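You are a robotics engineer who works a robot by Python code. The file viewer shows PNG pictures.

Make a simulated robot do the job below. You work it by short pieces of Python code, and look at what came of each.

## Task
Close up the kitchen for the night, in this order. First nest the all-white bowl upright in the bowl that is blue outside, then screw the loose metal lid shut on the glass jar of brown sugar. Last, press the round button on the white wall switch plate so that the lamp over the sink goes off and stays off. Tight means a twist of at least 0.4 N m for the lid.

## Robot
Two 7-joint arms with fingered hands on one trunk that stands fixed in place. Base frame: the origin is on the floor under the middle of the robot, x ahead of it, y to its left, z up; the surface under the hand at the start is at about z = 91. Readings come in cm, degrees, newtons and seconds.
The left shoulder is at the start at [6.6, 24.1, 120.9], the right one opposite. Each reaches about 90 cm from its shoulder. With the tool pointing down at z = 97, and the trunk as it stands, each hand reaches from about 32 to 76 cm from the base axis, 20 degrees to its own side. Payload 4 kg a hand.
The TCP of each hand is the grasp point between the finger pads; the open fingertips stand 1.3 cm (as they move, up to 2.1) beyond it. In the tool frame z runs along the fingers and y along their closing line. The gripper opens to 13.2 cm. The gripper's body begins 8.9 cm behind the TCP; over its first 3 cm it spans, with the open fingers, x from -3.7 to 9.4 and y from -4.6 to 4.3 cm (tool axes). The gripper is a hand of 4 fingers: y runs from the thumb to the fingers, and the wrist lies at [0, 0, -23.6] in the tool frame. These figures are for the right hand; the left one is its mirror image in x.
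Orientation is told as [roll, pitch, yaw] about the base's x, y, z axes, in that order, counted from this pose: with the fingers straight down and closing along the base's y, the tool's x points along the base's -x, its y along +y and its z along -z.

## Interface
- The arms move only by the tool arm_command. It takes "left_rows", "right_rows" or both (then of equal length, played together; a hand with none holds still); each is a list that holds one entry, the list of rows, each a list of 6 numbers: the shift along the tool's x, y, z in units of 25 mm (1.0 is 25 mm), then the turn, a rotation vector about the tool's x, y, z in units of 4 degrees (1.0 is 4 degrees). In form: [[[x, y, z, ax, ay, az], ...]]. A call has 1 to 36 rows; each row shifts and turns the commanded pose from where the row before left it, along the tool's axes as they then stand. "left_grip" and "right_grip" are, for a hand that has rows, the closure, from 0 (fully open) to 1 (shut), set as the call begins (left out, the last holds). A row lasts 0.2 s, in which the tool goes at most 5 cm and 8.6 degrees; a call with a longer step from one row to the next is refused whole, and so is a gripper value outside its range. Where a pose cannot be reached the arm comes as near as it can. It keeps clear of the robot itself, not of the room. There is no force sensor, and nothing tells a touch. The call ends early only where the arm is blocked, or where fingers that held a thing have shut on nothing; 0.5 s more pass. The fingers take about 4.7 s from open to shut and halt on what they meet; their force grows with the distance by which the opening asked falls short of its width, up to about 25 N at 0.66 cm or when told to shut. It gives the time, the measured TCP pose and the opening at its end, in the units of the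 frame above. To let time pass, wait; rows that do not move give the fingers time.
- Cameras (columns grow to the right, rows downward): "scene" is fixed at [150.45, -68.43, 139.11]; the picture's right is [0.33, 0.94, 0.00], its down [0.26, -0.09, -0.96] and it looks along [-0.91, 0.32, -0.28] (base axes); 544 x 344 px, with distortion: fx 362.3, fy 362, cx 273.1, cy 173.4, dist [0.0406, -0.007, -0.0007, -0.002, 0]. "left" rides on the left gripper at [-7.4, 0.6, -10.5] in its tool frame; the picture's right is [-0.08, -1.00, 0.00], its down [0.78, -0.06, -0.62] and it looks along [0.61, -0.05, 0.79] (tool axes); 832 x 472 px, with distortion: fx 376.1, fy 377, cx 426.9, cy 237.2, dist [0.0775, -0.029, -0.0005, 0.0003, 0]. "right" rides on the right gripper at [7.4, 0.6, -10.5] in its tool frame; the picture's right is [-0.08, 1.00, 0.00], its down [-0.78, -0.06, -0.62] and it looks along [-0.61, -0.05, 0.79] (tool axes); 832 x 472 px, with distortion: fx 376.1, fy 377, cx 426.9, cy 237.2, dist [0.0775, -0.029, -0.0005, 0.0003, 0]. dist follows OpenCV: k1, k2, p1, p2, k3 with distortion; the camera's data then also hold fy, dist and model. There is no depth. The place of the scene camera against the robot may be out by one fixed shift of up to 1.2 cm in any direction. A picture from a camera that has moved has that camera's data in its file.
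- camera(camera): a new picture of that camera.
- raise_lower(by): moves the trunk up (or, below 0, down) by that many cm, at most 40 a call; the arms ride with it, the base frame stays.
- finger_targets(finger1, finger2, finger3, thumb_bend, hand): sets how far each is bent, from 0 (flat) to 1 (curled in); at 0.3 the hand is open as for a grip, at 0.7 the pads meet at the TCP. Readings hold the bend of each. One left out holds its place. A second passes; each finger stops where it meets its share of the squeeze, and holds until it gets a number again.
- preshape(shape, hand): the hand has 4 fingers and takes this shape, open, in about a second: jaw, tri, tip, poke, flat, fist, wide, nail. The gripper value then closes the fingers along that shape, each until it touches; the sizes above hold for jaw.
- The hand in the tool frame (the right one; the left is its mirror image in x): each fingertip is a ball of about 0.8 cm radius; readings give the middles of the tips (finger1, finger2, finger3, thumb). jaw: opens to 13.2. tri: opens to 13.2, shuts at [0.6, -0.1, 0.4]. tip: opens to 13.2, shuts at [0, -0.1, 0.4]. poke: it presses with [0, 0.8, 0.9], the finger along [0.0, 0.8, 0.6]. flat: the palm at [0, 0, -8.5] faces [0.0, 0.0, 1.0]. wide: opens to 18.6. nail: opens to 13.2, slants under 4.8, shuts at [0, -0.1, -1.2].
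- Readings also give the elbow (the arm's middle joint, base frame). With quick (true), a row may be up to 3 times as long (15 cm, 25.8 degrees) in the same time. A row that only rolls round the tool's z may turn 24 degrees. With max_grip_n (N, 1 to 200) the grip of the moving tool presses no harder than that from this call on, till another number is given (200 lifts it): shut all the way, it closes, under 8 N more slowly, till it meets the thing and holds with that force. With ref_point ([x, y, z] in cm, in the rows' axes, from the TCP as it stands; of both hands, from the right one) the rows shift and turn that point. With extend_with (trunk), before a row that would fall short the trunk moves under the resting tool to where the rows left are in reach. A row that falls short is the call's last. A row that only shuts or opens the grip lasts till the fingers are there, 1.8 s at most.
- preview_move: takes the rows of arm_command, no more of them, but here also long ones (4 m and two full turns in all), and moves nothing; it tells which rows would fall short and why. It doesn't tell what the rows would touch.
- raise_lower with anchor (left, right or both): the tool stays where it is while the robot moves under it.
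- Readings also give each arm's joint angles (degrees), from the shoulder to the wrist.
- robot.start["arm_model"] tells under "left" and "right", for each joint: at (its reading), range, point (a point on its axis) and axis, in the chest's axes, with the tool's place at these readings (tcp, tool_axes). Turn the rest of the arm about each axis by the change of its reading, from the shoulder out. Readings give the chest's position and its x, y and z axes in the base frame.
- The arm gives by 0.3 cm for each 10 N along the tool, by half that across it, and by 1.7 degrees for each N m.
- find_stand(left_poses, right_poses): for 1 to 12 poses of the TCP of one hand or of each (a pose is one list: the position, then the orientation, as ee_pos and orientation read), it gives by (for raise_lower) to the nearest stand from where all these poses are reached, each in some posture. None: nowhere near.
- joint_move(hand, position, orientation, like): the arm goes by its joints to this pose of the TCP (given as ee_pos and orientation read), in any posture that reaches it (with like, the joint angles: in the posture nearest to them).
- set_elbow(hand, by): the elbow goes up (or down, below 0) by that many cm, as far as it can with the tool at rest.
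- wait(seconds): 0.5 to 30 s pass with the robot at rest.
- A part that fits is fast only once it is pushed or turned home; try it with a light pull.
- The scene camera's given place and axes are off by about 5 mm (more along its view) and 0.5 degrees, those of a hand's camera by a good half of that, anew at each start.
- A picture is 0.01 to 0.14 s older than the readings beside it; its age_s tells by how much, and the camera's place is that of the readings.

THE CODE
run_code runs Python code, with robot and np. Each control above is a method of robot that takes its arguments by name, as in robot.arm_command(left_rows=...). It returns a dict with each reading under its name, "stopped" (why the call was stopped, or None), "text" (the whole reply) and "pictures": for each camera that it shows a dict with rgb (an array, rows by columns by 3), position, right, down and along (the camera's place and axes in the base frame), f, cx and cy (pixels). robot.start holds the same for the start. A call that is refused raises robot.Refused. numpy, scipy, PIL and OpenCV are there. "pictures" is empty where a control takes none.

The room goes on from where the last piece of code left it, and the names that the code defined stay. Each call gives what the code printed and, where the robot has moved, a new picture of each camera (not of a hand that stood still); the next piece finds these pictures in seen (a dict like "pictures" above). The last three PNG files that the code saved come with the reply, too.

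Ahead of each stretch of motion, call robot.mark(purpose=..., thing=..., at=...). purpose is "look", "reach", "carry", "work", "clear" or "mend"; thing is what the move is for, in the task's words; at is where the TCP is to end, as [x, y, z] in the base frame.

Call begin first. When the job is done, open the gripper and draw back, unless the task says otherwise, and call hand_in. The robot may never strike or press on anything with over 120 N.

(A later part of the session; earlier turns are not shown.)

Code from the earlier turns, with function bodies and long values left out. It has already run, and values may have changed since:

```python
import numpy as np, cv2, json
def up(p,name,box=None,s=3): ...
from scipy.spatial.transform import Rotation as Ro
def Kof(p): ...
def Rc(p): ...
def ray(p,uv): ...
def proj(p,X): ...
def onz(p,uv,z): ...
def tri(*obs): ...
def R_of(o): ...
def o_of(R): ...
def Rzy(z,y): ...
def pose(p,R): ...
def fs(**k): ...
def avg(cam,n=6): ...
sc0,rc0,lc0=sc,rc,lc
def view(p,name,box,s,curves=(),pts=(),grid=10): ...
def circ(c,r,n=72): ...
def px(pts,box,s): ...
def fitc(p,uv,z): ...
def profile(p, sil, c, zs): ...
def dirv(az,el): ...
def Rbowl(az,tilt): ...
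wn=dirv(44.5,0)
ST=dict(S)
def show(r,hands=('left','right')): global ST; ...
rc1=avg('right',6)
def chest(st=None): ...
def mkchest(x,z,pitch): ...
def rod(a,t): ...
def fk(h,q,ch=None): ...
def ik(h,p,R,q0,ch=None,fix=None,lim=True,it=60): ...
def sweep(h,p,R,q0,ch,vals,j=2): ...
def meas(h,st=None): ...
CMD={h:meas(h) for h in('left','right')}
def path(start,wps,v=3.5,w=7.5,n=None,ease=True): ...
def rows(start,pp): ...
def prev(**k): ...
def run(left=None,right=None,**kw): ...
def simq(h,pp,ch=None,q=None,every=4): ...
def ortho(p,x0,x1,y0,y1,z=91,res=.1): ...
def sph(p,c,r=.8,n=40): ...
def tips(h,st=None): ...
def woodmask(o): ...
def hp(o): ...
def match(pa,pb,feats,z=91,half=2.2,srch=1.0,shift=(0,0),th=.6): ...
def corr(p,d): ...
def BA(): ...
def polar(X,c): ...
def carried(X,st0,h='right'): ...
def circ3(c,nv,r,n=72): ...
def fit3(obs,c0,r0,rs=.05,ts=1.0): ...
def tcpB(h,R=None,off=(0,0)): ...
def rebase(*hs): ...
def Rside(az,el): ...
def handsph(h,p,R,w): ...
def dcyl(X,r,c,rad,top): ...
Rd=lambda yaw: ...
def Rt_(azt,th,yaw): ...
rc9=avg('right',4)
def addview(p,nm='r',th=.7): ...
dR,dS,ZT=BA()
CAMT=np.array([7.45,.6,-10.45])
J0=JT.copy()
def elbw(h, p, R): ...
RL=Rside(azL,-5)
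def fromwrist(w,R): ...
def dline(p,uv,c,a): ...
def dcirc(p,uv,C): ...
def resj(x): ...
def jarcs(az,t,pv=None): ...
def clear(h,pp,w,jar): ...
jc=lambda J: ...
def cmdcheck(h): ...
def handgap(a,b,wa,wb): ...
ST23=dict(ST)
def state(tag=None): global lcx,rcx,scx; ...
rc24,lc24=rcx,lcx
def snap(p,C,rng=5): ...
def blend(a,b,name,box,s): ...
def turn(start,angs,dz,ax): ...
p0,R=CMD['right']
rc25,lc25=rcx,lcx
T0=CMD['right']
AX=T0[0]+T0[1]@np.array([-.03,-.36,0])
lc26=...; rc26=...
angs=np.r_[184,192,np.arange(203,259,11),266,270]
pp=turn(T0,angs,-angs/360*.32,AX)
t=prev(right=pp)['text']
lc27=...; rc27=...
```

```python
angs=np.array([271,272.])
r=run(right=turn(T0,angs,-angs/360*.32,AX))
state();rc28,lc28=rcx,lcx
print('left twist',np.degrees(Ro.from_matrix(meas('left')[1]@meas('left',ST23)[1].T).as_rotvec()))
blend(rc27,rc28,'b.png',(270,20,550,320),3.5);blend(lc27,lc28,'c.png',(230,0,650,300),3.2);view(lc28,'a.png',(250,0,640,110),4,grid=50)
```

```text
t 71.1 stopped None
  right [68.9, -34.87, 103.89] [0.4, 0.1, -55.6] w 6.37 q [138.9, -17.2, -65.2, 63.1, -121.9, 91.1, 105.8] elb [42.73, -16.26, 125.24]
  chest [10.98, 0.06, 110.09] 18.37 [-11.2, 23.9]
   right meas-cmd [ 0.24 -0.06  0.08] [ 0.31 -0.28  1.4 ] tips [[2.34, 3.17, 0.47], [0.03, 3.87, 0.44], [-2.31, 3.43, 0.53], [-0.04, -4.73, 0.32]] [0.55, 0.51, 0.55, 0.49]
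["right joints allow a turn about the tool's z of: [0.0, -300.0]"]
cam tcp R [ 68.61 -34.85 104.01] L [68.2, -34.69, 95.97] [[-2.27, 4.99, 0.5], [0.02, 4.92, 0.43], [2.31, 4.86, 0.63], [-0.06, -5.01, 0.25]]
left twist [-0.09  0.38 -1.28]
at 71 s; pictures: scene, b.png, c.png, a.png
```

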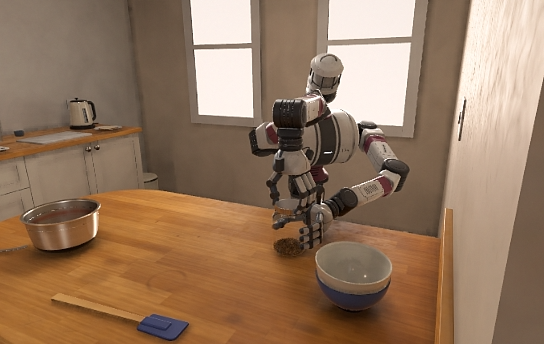

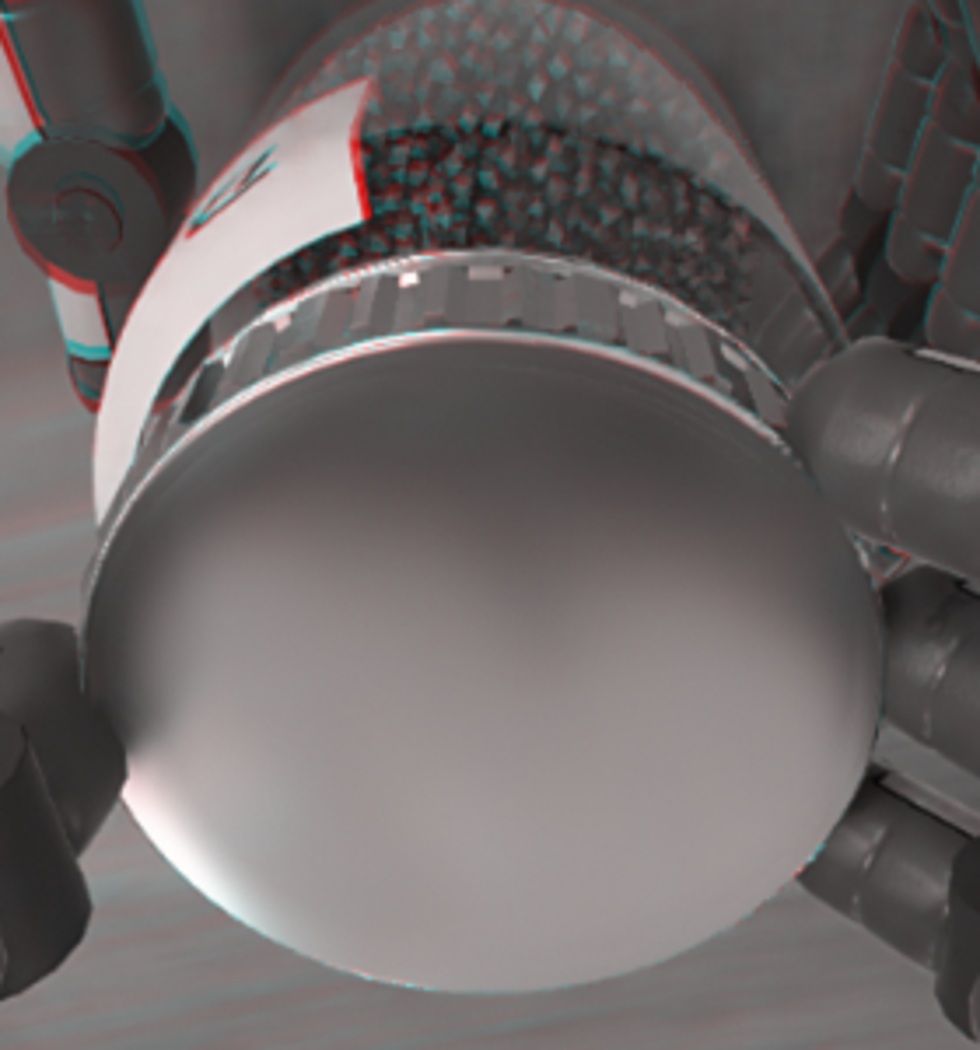

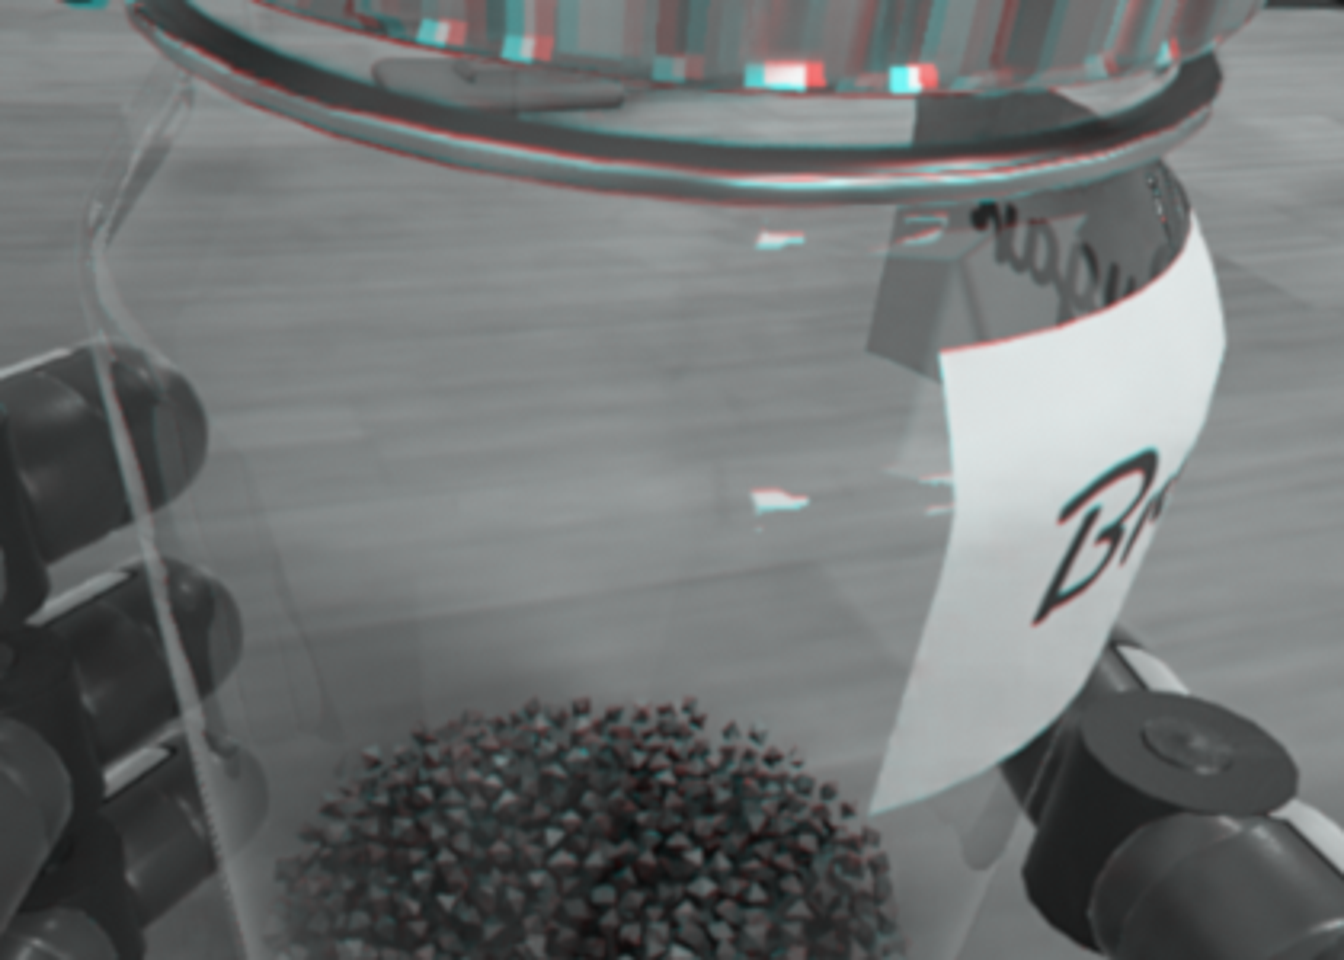

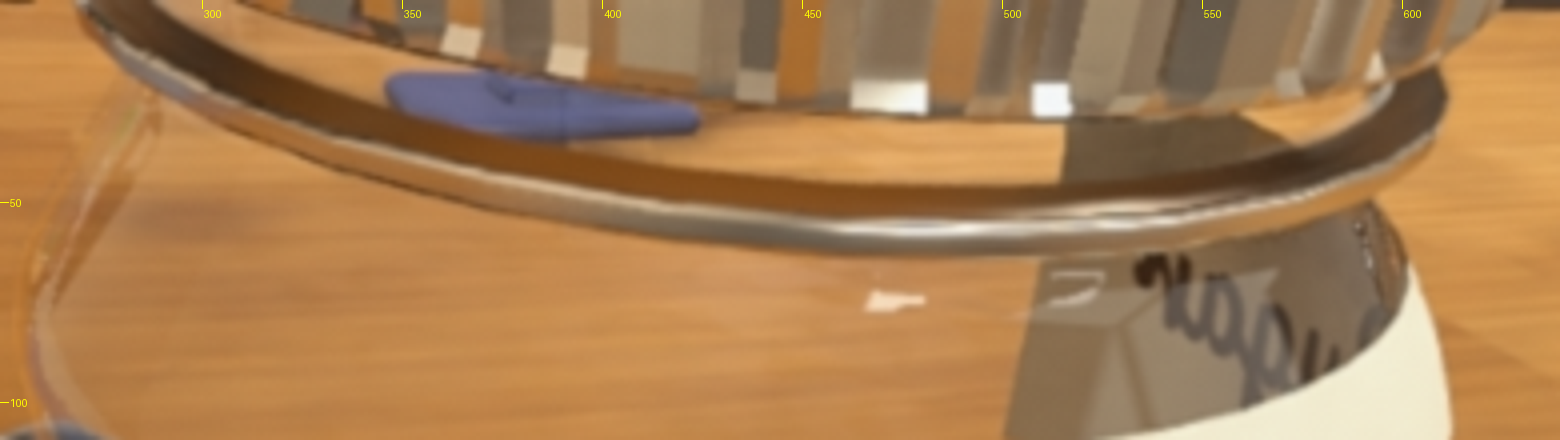

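```python
ringL=px([(78,5),(120,70),(250,140),(450,203),(700,243),(950,256),(1200,243),(1350,195),(1435,135),(1447,100)],(250,0),4)
lidbL=px([(240,2),(400,48),(600,84),(800,106),(1000,117),(1200,115),(1330,96),(1440,66),(1500,15)],(250,0),4)
cr,nr,_=fit3([(lc28,ringL,1)],[68.3,-35,102.2],3.85,.01)
cb,nb,_=fit3([(lc28,lidbL,1)],[68.3,-35,102.6],3.85,.01)
l28=px([(85,640),(100,540),(170,435),(300,357),(470,327),(620,350),(740,405),(870,560),(885,640),(800,870),(680,955),(490,992),(330,968),(200,895),(125,800)],(270,20),3.5)
ct,nt,_=fit3([(corr(rc28,dR),l28,1)],[68.3,-35,104.1],3.77,.01)
print('angle ring/lid bottom',np.degrees(np.arccos(nr@nb)))
view(lc28,'a.png',(250,0,640,110),4,[circ3(cr,nr,3.85,200),circ3(cr+.45*nr,nr,3.85,200)],grid=50)
blend(lc26,lc28,'b.png',(250,0,640,110),4);blend(lc25,lc28,'c.png',(250,0,640,110),4)
```

```text
c [ 68.68 -35.31 102.14] tilt 1.5 toward az 59 r 3.85 rms 0.52
c [ 68.62 -34.91 102.73] tilt 0.3 toward az 61 r 3.85 rms 0.28
c [ 68.26 -34.93 104.28] tilt 0.8 toward az 117 r 3.77 rms 0.72
angle ring/lid bottom 1.1632803990369567
at 71 s; pictures: a.png, b.png, c.png
```

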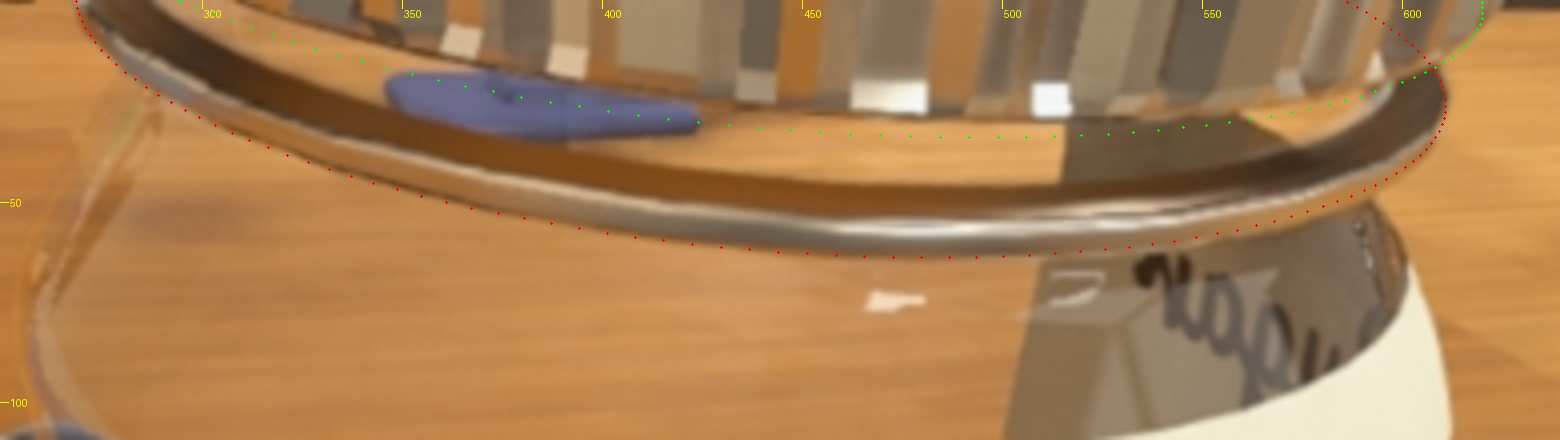

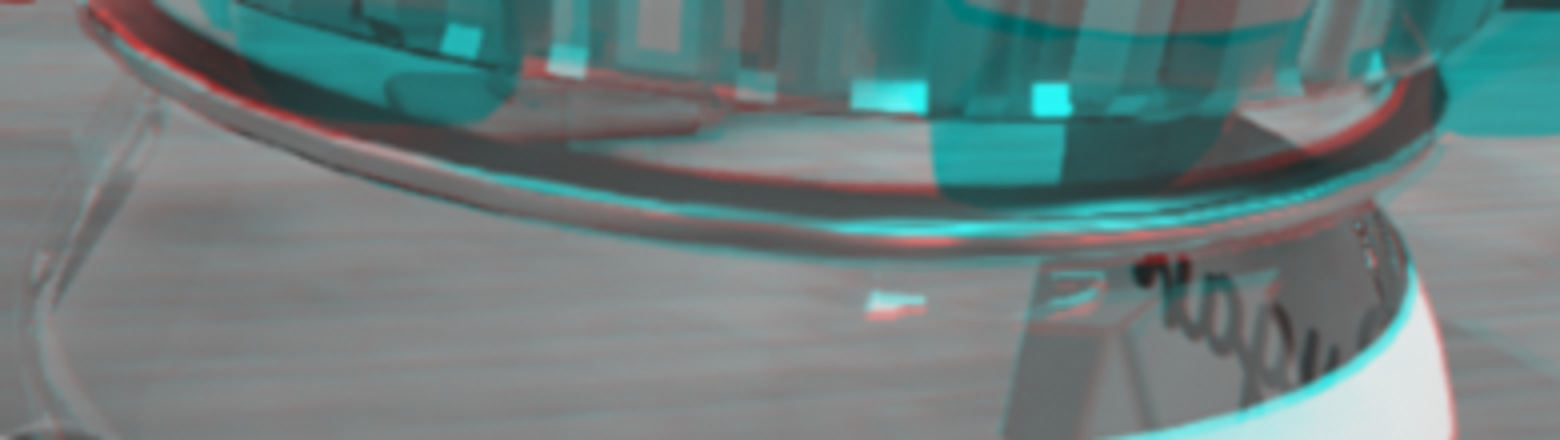

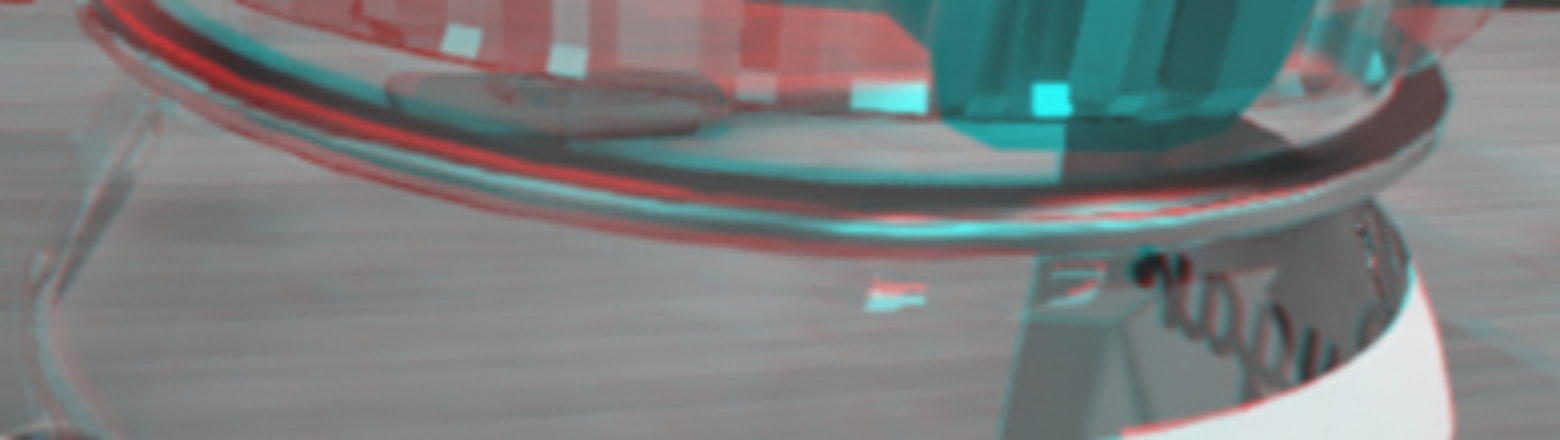

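```python
angs=np.array([274,276,278,280.])
r=run(right=turn(T0,angs,-angs/360*.32,AX))
state();rc29,lc29=rcx,lcx;ST29=dict(ST)
print('left twist',np.degrees(Ro.from_matrix(meas('left')[1]@meas('left',ST23)[1].T).as_rotvec()))
blend(rc28,rc29,'b.png',(270,20,550,320),3.5);blend(lc28,lc29,'c.png',(230,0,650,300),3.2)
```

```text
t 72.1 stopped None
  right [68.93, -34.84, 103.87] [0.4, 0.2, -63.2] w 6.37 q [138.3, -17.4, -66.3, 63.0, -121.0, 91.6, 113.1] elb [42.91, -16.47, 124.86]
  chest [10.95, 0.08, 110.1] 18.36 [-11.2, 23.9]
   right meas-cmd [0.24 0.01 0.07] [ 0.35 -0.27  1.8 ] tips [[2.34, 3.17, 0.47], [0.03, 3.87, 0.44], [-2.31, 3.43, 0.53], [-0.04, -4.73, 0.32]] [0.56, 0.51, 0.55, 0.49]
["right joints allow a turn about the tool's z of: [0.0, -300.0]"]
cam tcp R [ 68.54 -34.72 104.  ] L [68.25, -34.88, 96.04] [[-2.27, 4.99, 0.5], [0.02, 4.92, 0.43], [2.33, 4.92, 0.52], [0.06, -4.86, 0.29]]
left twist [-0.13  0.25 -1.79]
at 72 s; pictures: scene, right, a.png, b.png, c.png
```

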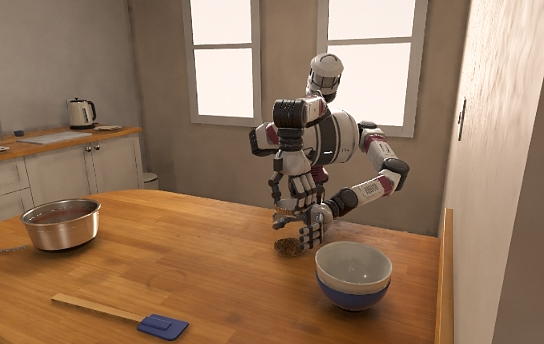

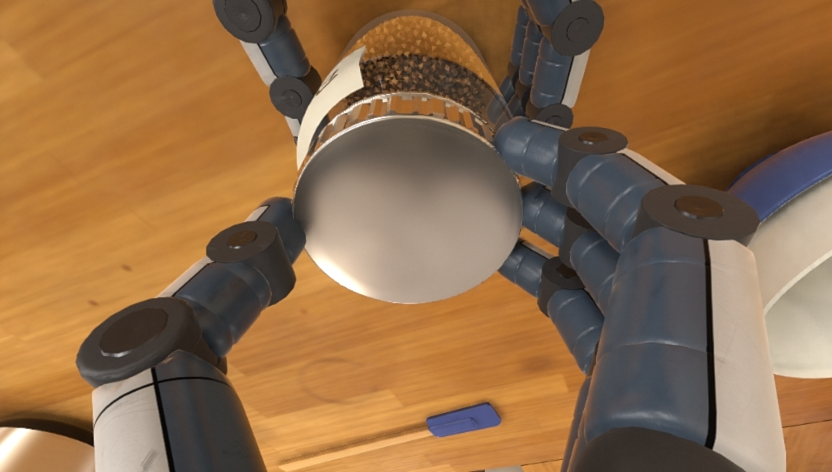

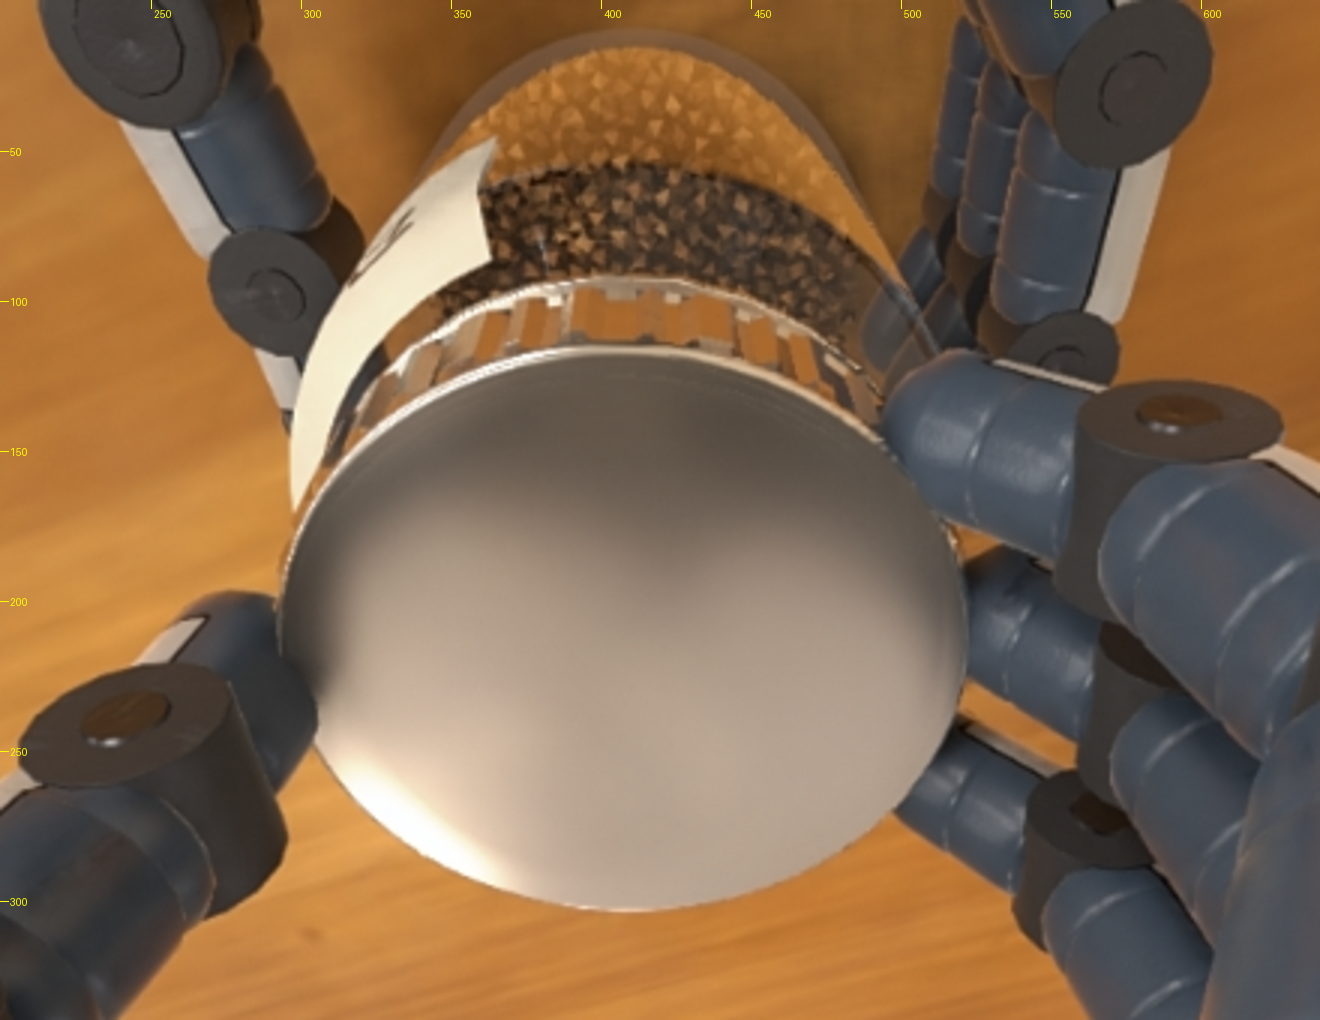

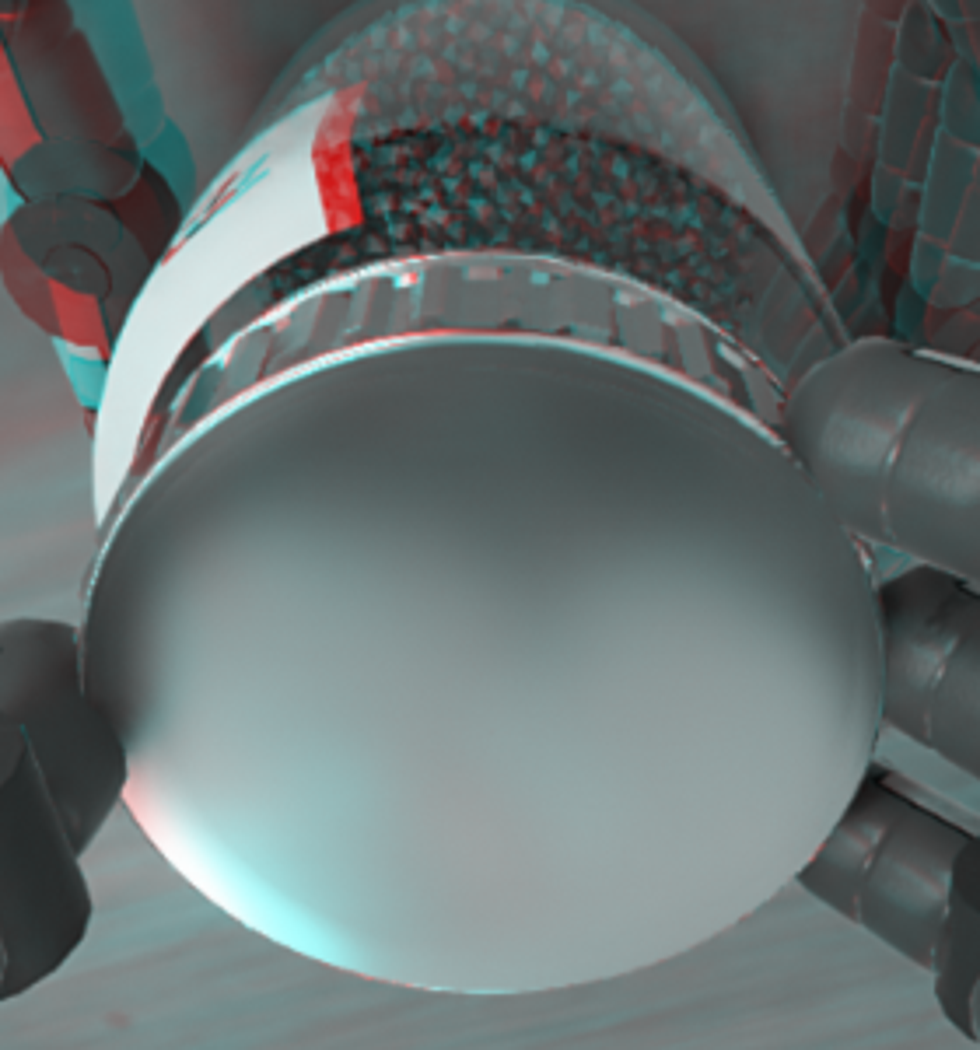

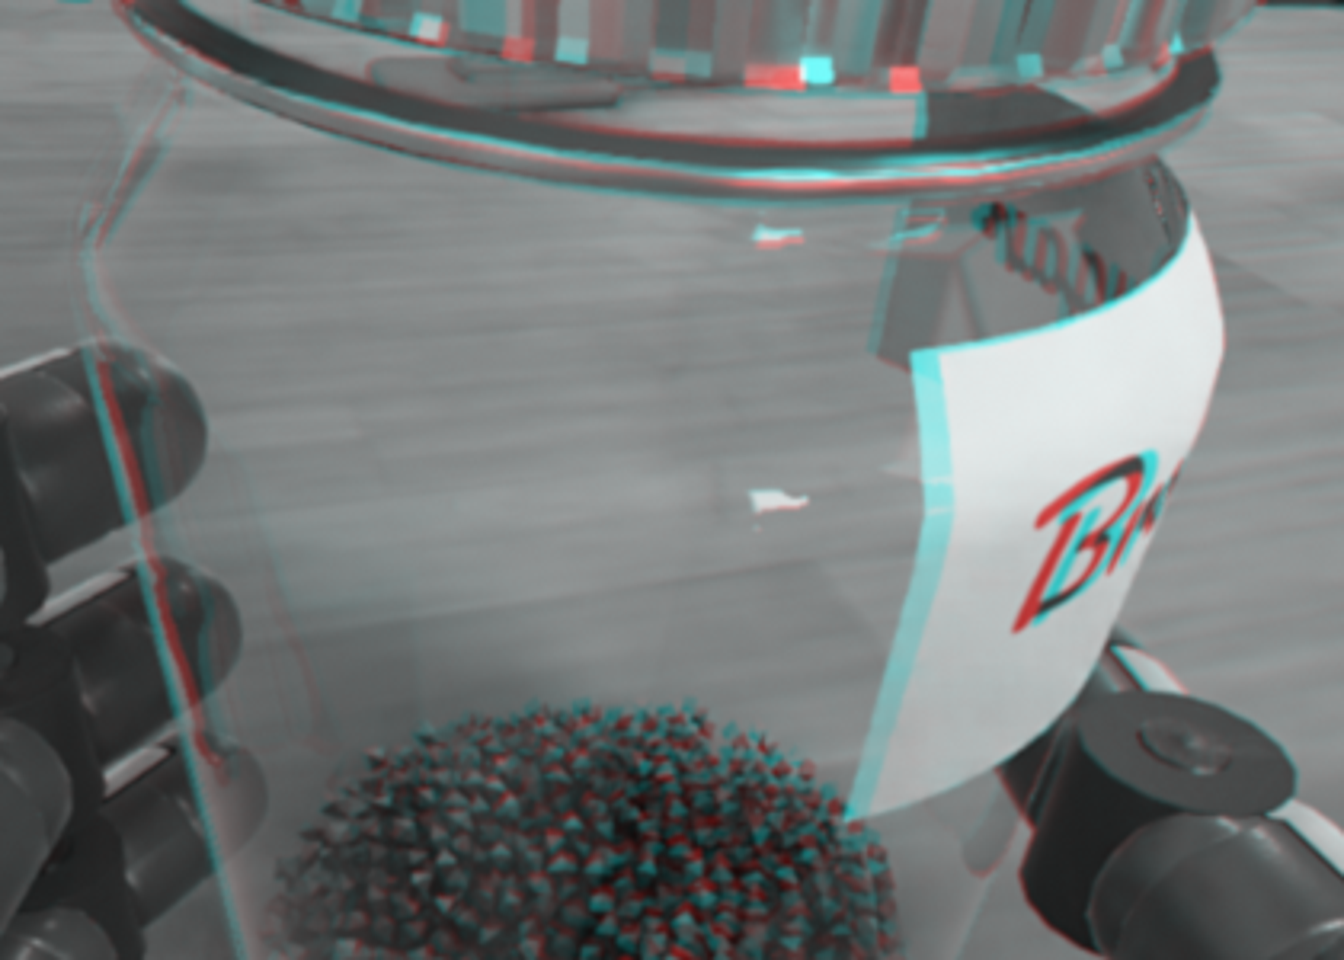

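```python
print('label edge az before',polar(onz(corr(rc9,dR),np.array([[1037/2,255/2]]),101.5),J0),'now',polar(onz(corr(rc29,dR),np.array([[200+490/3,260/3]]),101.5),np.array([68.3,-35.0,0])))
cmdcheck('right');cmdcheck('left')
c0,R=CMD['right'];dS_=np.r_[J0[:2]-np.array([68.35,-35.05]),0]
fr=[0,0,0,.04,.13,.27,.44,.62,.78,.9,.97,1,1,1,1];hz=[.3,.8,1.3,1.7,1.9,2,2,2,1.9,1.6,1.2,.8,.5,.3,.2]
rr=[(c0+dS_*f+[0,0,h],R) for f,h in zip(fr,hz)]
LB=(CMD['left'][0]-10*RL[:,2]+[0,0,1.5],RL)
ll=path(CMD['left'],[LB],n=8);ll+=[LB]*(len(rr)-8)
print(prev(right=rr,left=ll)['text'],elbw('left',*LB))
ps_=corr(sc0,dS);d=ray(ps_,(459,117.5))
for t in(70,80,90,100,110,120,130,140):
    X=ps_['position']+t*d;h=np.linalg.norm(ray(ps_,(464.5,97))-ray(ps_,(459,141)))*t;print(t,X,round(X@wn,2),'plate h',round(h,1),proj(rc0,X),proj(rc1,X))
```

```text
label edge az before [[130.1, 4.05]] now [[133.61, 4.15]]
right true cmd - tracked [ 0.09  0.01 -0.09]
left true cmd - tracked [-0.19 -0.17 -0.03]
every row is in reach
left fingertips at the last pose, as now bent (base frame): [[69.0, -24.3, 100.8], [68.8, -24.2, 98.5], [68.7, -24.0, 96.2], [59.8, -28.2, 98.5]]
right fingertips at the last pose, as now bent (base frame): [[70.2, -43.3, 103.5], [71.8, -45.0, 103.4], [72.4, -47.3, 103.4], [64.0, -48.7, 103.6]] 54.82774032895139
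70 [102.59 -18.06 130.05] 60.51 plate h 7.3 [615.67 478.5 ] [749.73 761.73]
80 [ 95.77 -10.86 128.79] 60.7 plate h 8.4 [669.88 450.95] [841.07 708.99]
90 [ 88.95  -3.65 127.53] 60.88 plate h 9.4 [731.62 420.06] [928.48 639.37]
100 [ 82.13   3.55 126.27] 61.07 plate h 10.5 [802.23 384.75] [980.37 543.69]
110 [ 75.31  10.76 125.01] 61.26 plate h 11.5 [882.15 343.58] [899.4  408.75]
120 [ 68.49  17.96 123.75] 61.44 plate h 12.5 [968.12 295.15] [392.76 228.25]
130 [ 61.67  25.17 122.49] 61.63 plate h 13.6 [1045.45  239.73] [-1424.28    61.08]
140 [ 54.86  32.37 121.22] 61.82 plate h 14.6 [1066.42  185.11] [-7304.5    284.76]
at 72 s; pictures: scene
```

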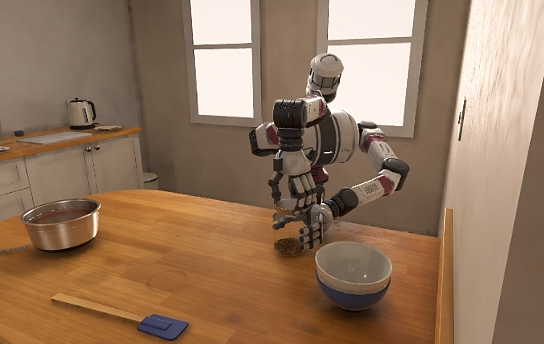

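```python
robot.mark(purpose='clear',thing='glass jar of brown sugar',at=[float(x) for x in LB[0].round(1)])
r=run(left=[CMD['left']],left_grip=0.1);show(r,['right']);ST30=dict(ST);rc30=avg('right',3)
robot.mark(purpose='carry',thing='glass jar of brown sugar',at=[float(x) for x in rr[-1][0].round(1)])
rr[-1]=(rr[-1][0]+[0,0,-.1],rr[-1][1])
r=run(right=rr,left=ll)
rc31=avg('right',3);sc31=avg('scene',6);lc31=avg('left',4)
print('cam tcp',rc30['position']-meas('right',ST30)[1]@CAMT,rc31['position']-meas('right')[1]@CAMT)
blend(rc30,rc31,'a.png',(270,0,550,320),3);blend(sc0,sc31,'b.png',(215,190,280,275),11);view(lc31,'c.png',(350,0,750,200),3.5,[circ([J0[0],J0[1],91.1],4.4)],grid=50)
```

```text
t 74.2 stopped None
  left [68.35, -34.82, 96.01] [-2.1, -84.8, -62.8] w 11.88 q [90.0, -9.9, 97.1, 61.0, 26.4, 7.0, -46.8] elb [44.63, 15.11, 99.3]
  chest [11.2, -0.01, 109.99] 18.37 [-11.2, 23.9]
   left meas-cmd [-0.17 -0.08 -0.22] [0.1  0.26 0.11] tips [[-2.3, 6.78, 0.52], [0.02, 6.79, 0.65], [2.29, 6.7, 0.47], [0.02, -6.97, 0.37]] [0.34, 0.34, 0.34, 0.34]
["left joints allow a turn about the tool's z of: [210.0, -80.0]"]
t 74.2 stopped None
  right [68.79, -34.74, 103.95] [0.6, 0.2, -64.8] w 6.36 q [138.3, -17.4, -66.5, 63.2, -120.7, 91.6, 114.7] elb [42.91, -16.47, 124.86]
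  chest [11.2, -0.01, 109.99] 18.37 [-11.2, 23.9]
t 78.3 stopped None
  left [64.18, -25.88, 98.47] [-2.3, -84.8, -62.6] w 11.88 q [85.3, 7.6, 103.0, 90.1, 24.2, 19.4, -47.4] elb [45.13, 25.88, 96.74]
  right [68.25, -46.7, 103.99] [0.2, 0.2, -65.0] w 6.36 q [135.8, -0.7, -67.9, 49.9, -124.2, 92.9, 110.5] elb [44.15, -26.67, 124.26]
  chest [11.12, -0.01, 110.22] 18.21 [-11.2, 23.9]
   left meas-cmd [-0.13 -0.17 -0.13] [0.09 0.27 0.11] tips [[-2.3, 6.78, 0.52], [0.02, 6.79, 0.65], [2.29, 6.7, 0.47], [-0.05, -6.88, 0.38]] [0.34, 0.34, 0.34, 0.34]
   right meas-cmd [-0.04  0.01  0.09] [ 0.27 -0.1  -0.  ] tips [[2.32, 3.25, 0.49], [0.09, 3.97, 0.68], [-2.27, 3.34, 0.55], [-0.04, -4.73, 0.32]] [0.55, 0.51, 0.55, 0.49]
["left joints allow a turn about the tool's z of: [260.0, -130.0]", "right joints allow a turn about the tool's z of: [60.0, -290.0]"]
cam tcp [ 68.53 -34.7  103.99] [ 68.08 -46.82 104.17]
at 78 s; pictures: scene, right, left, a.png, b.png, c.png
```

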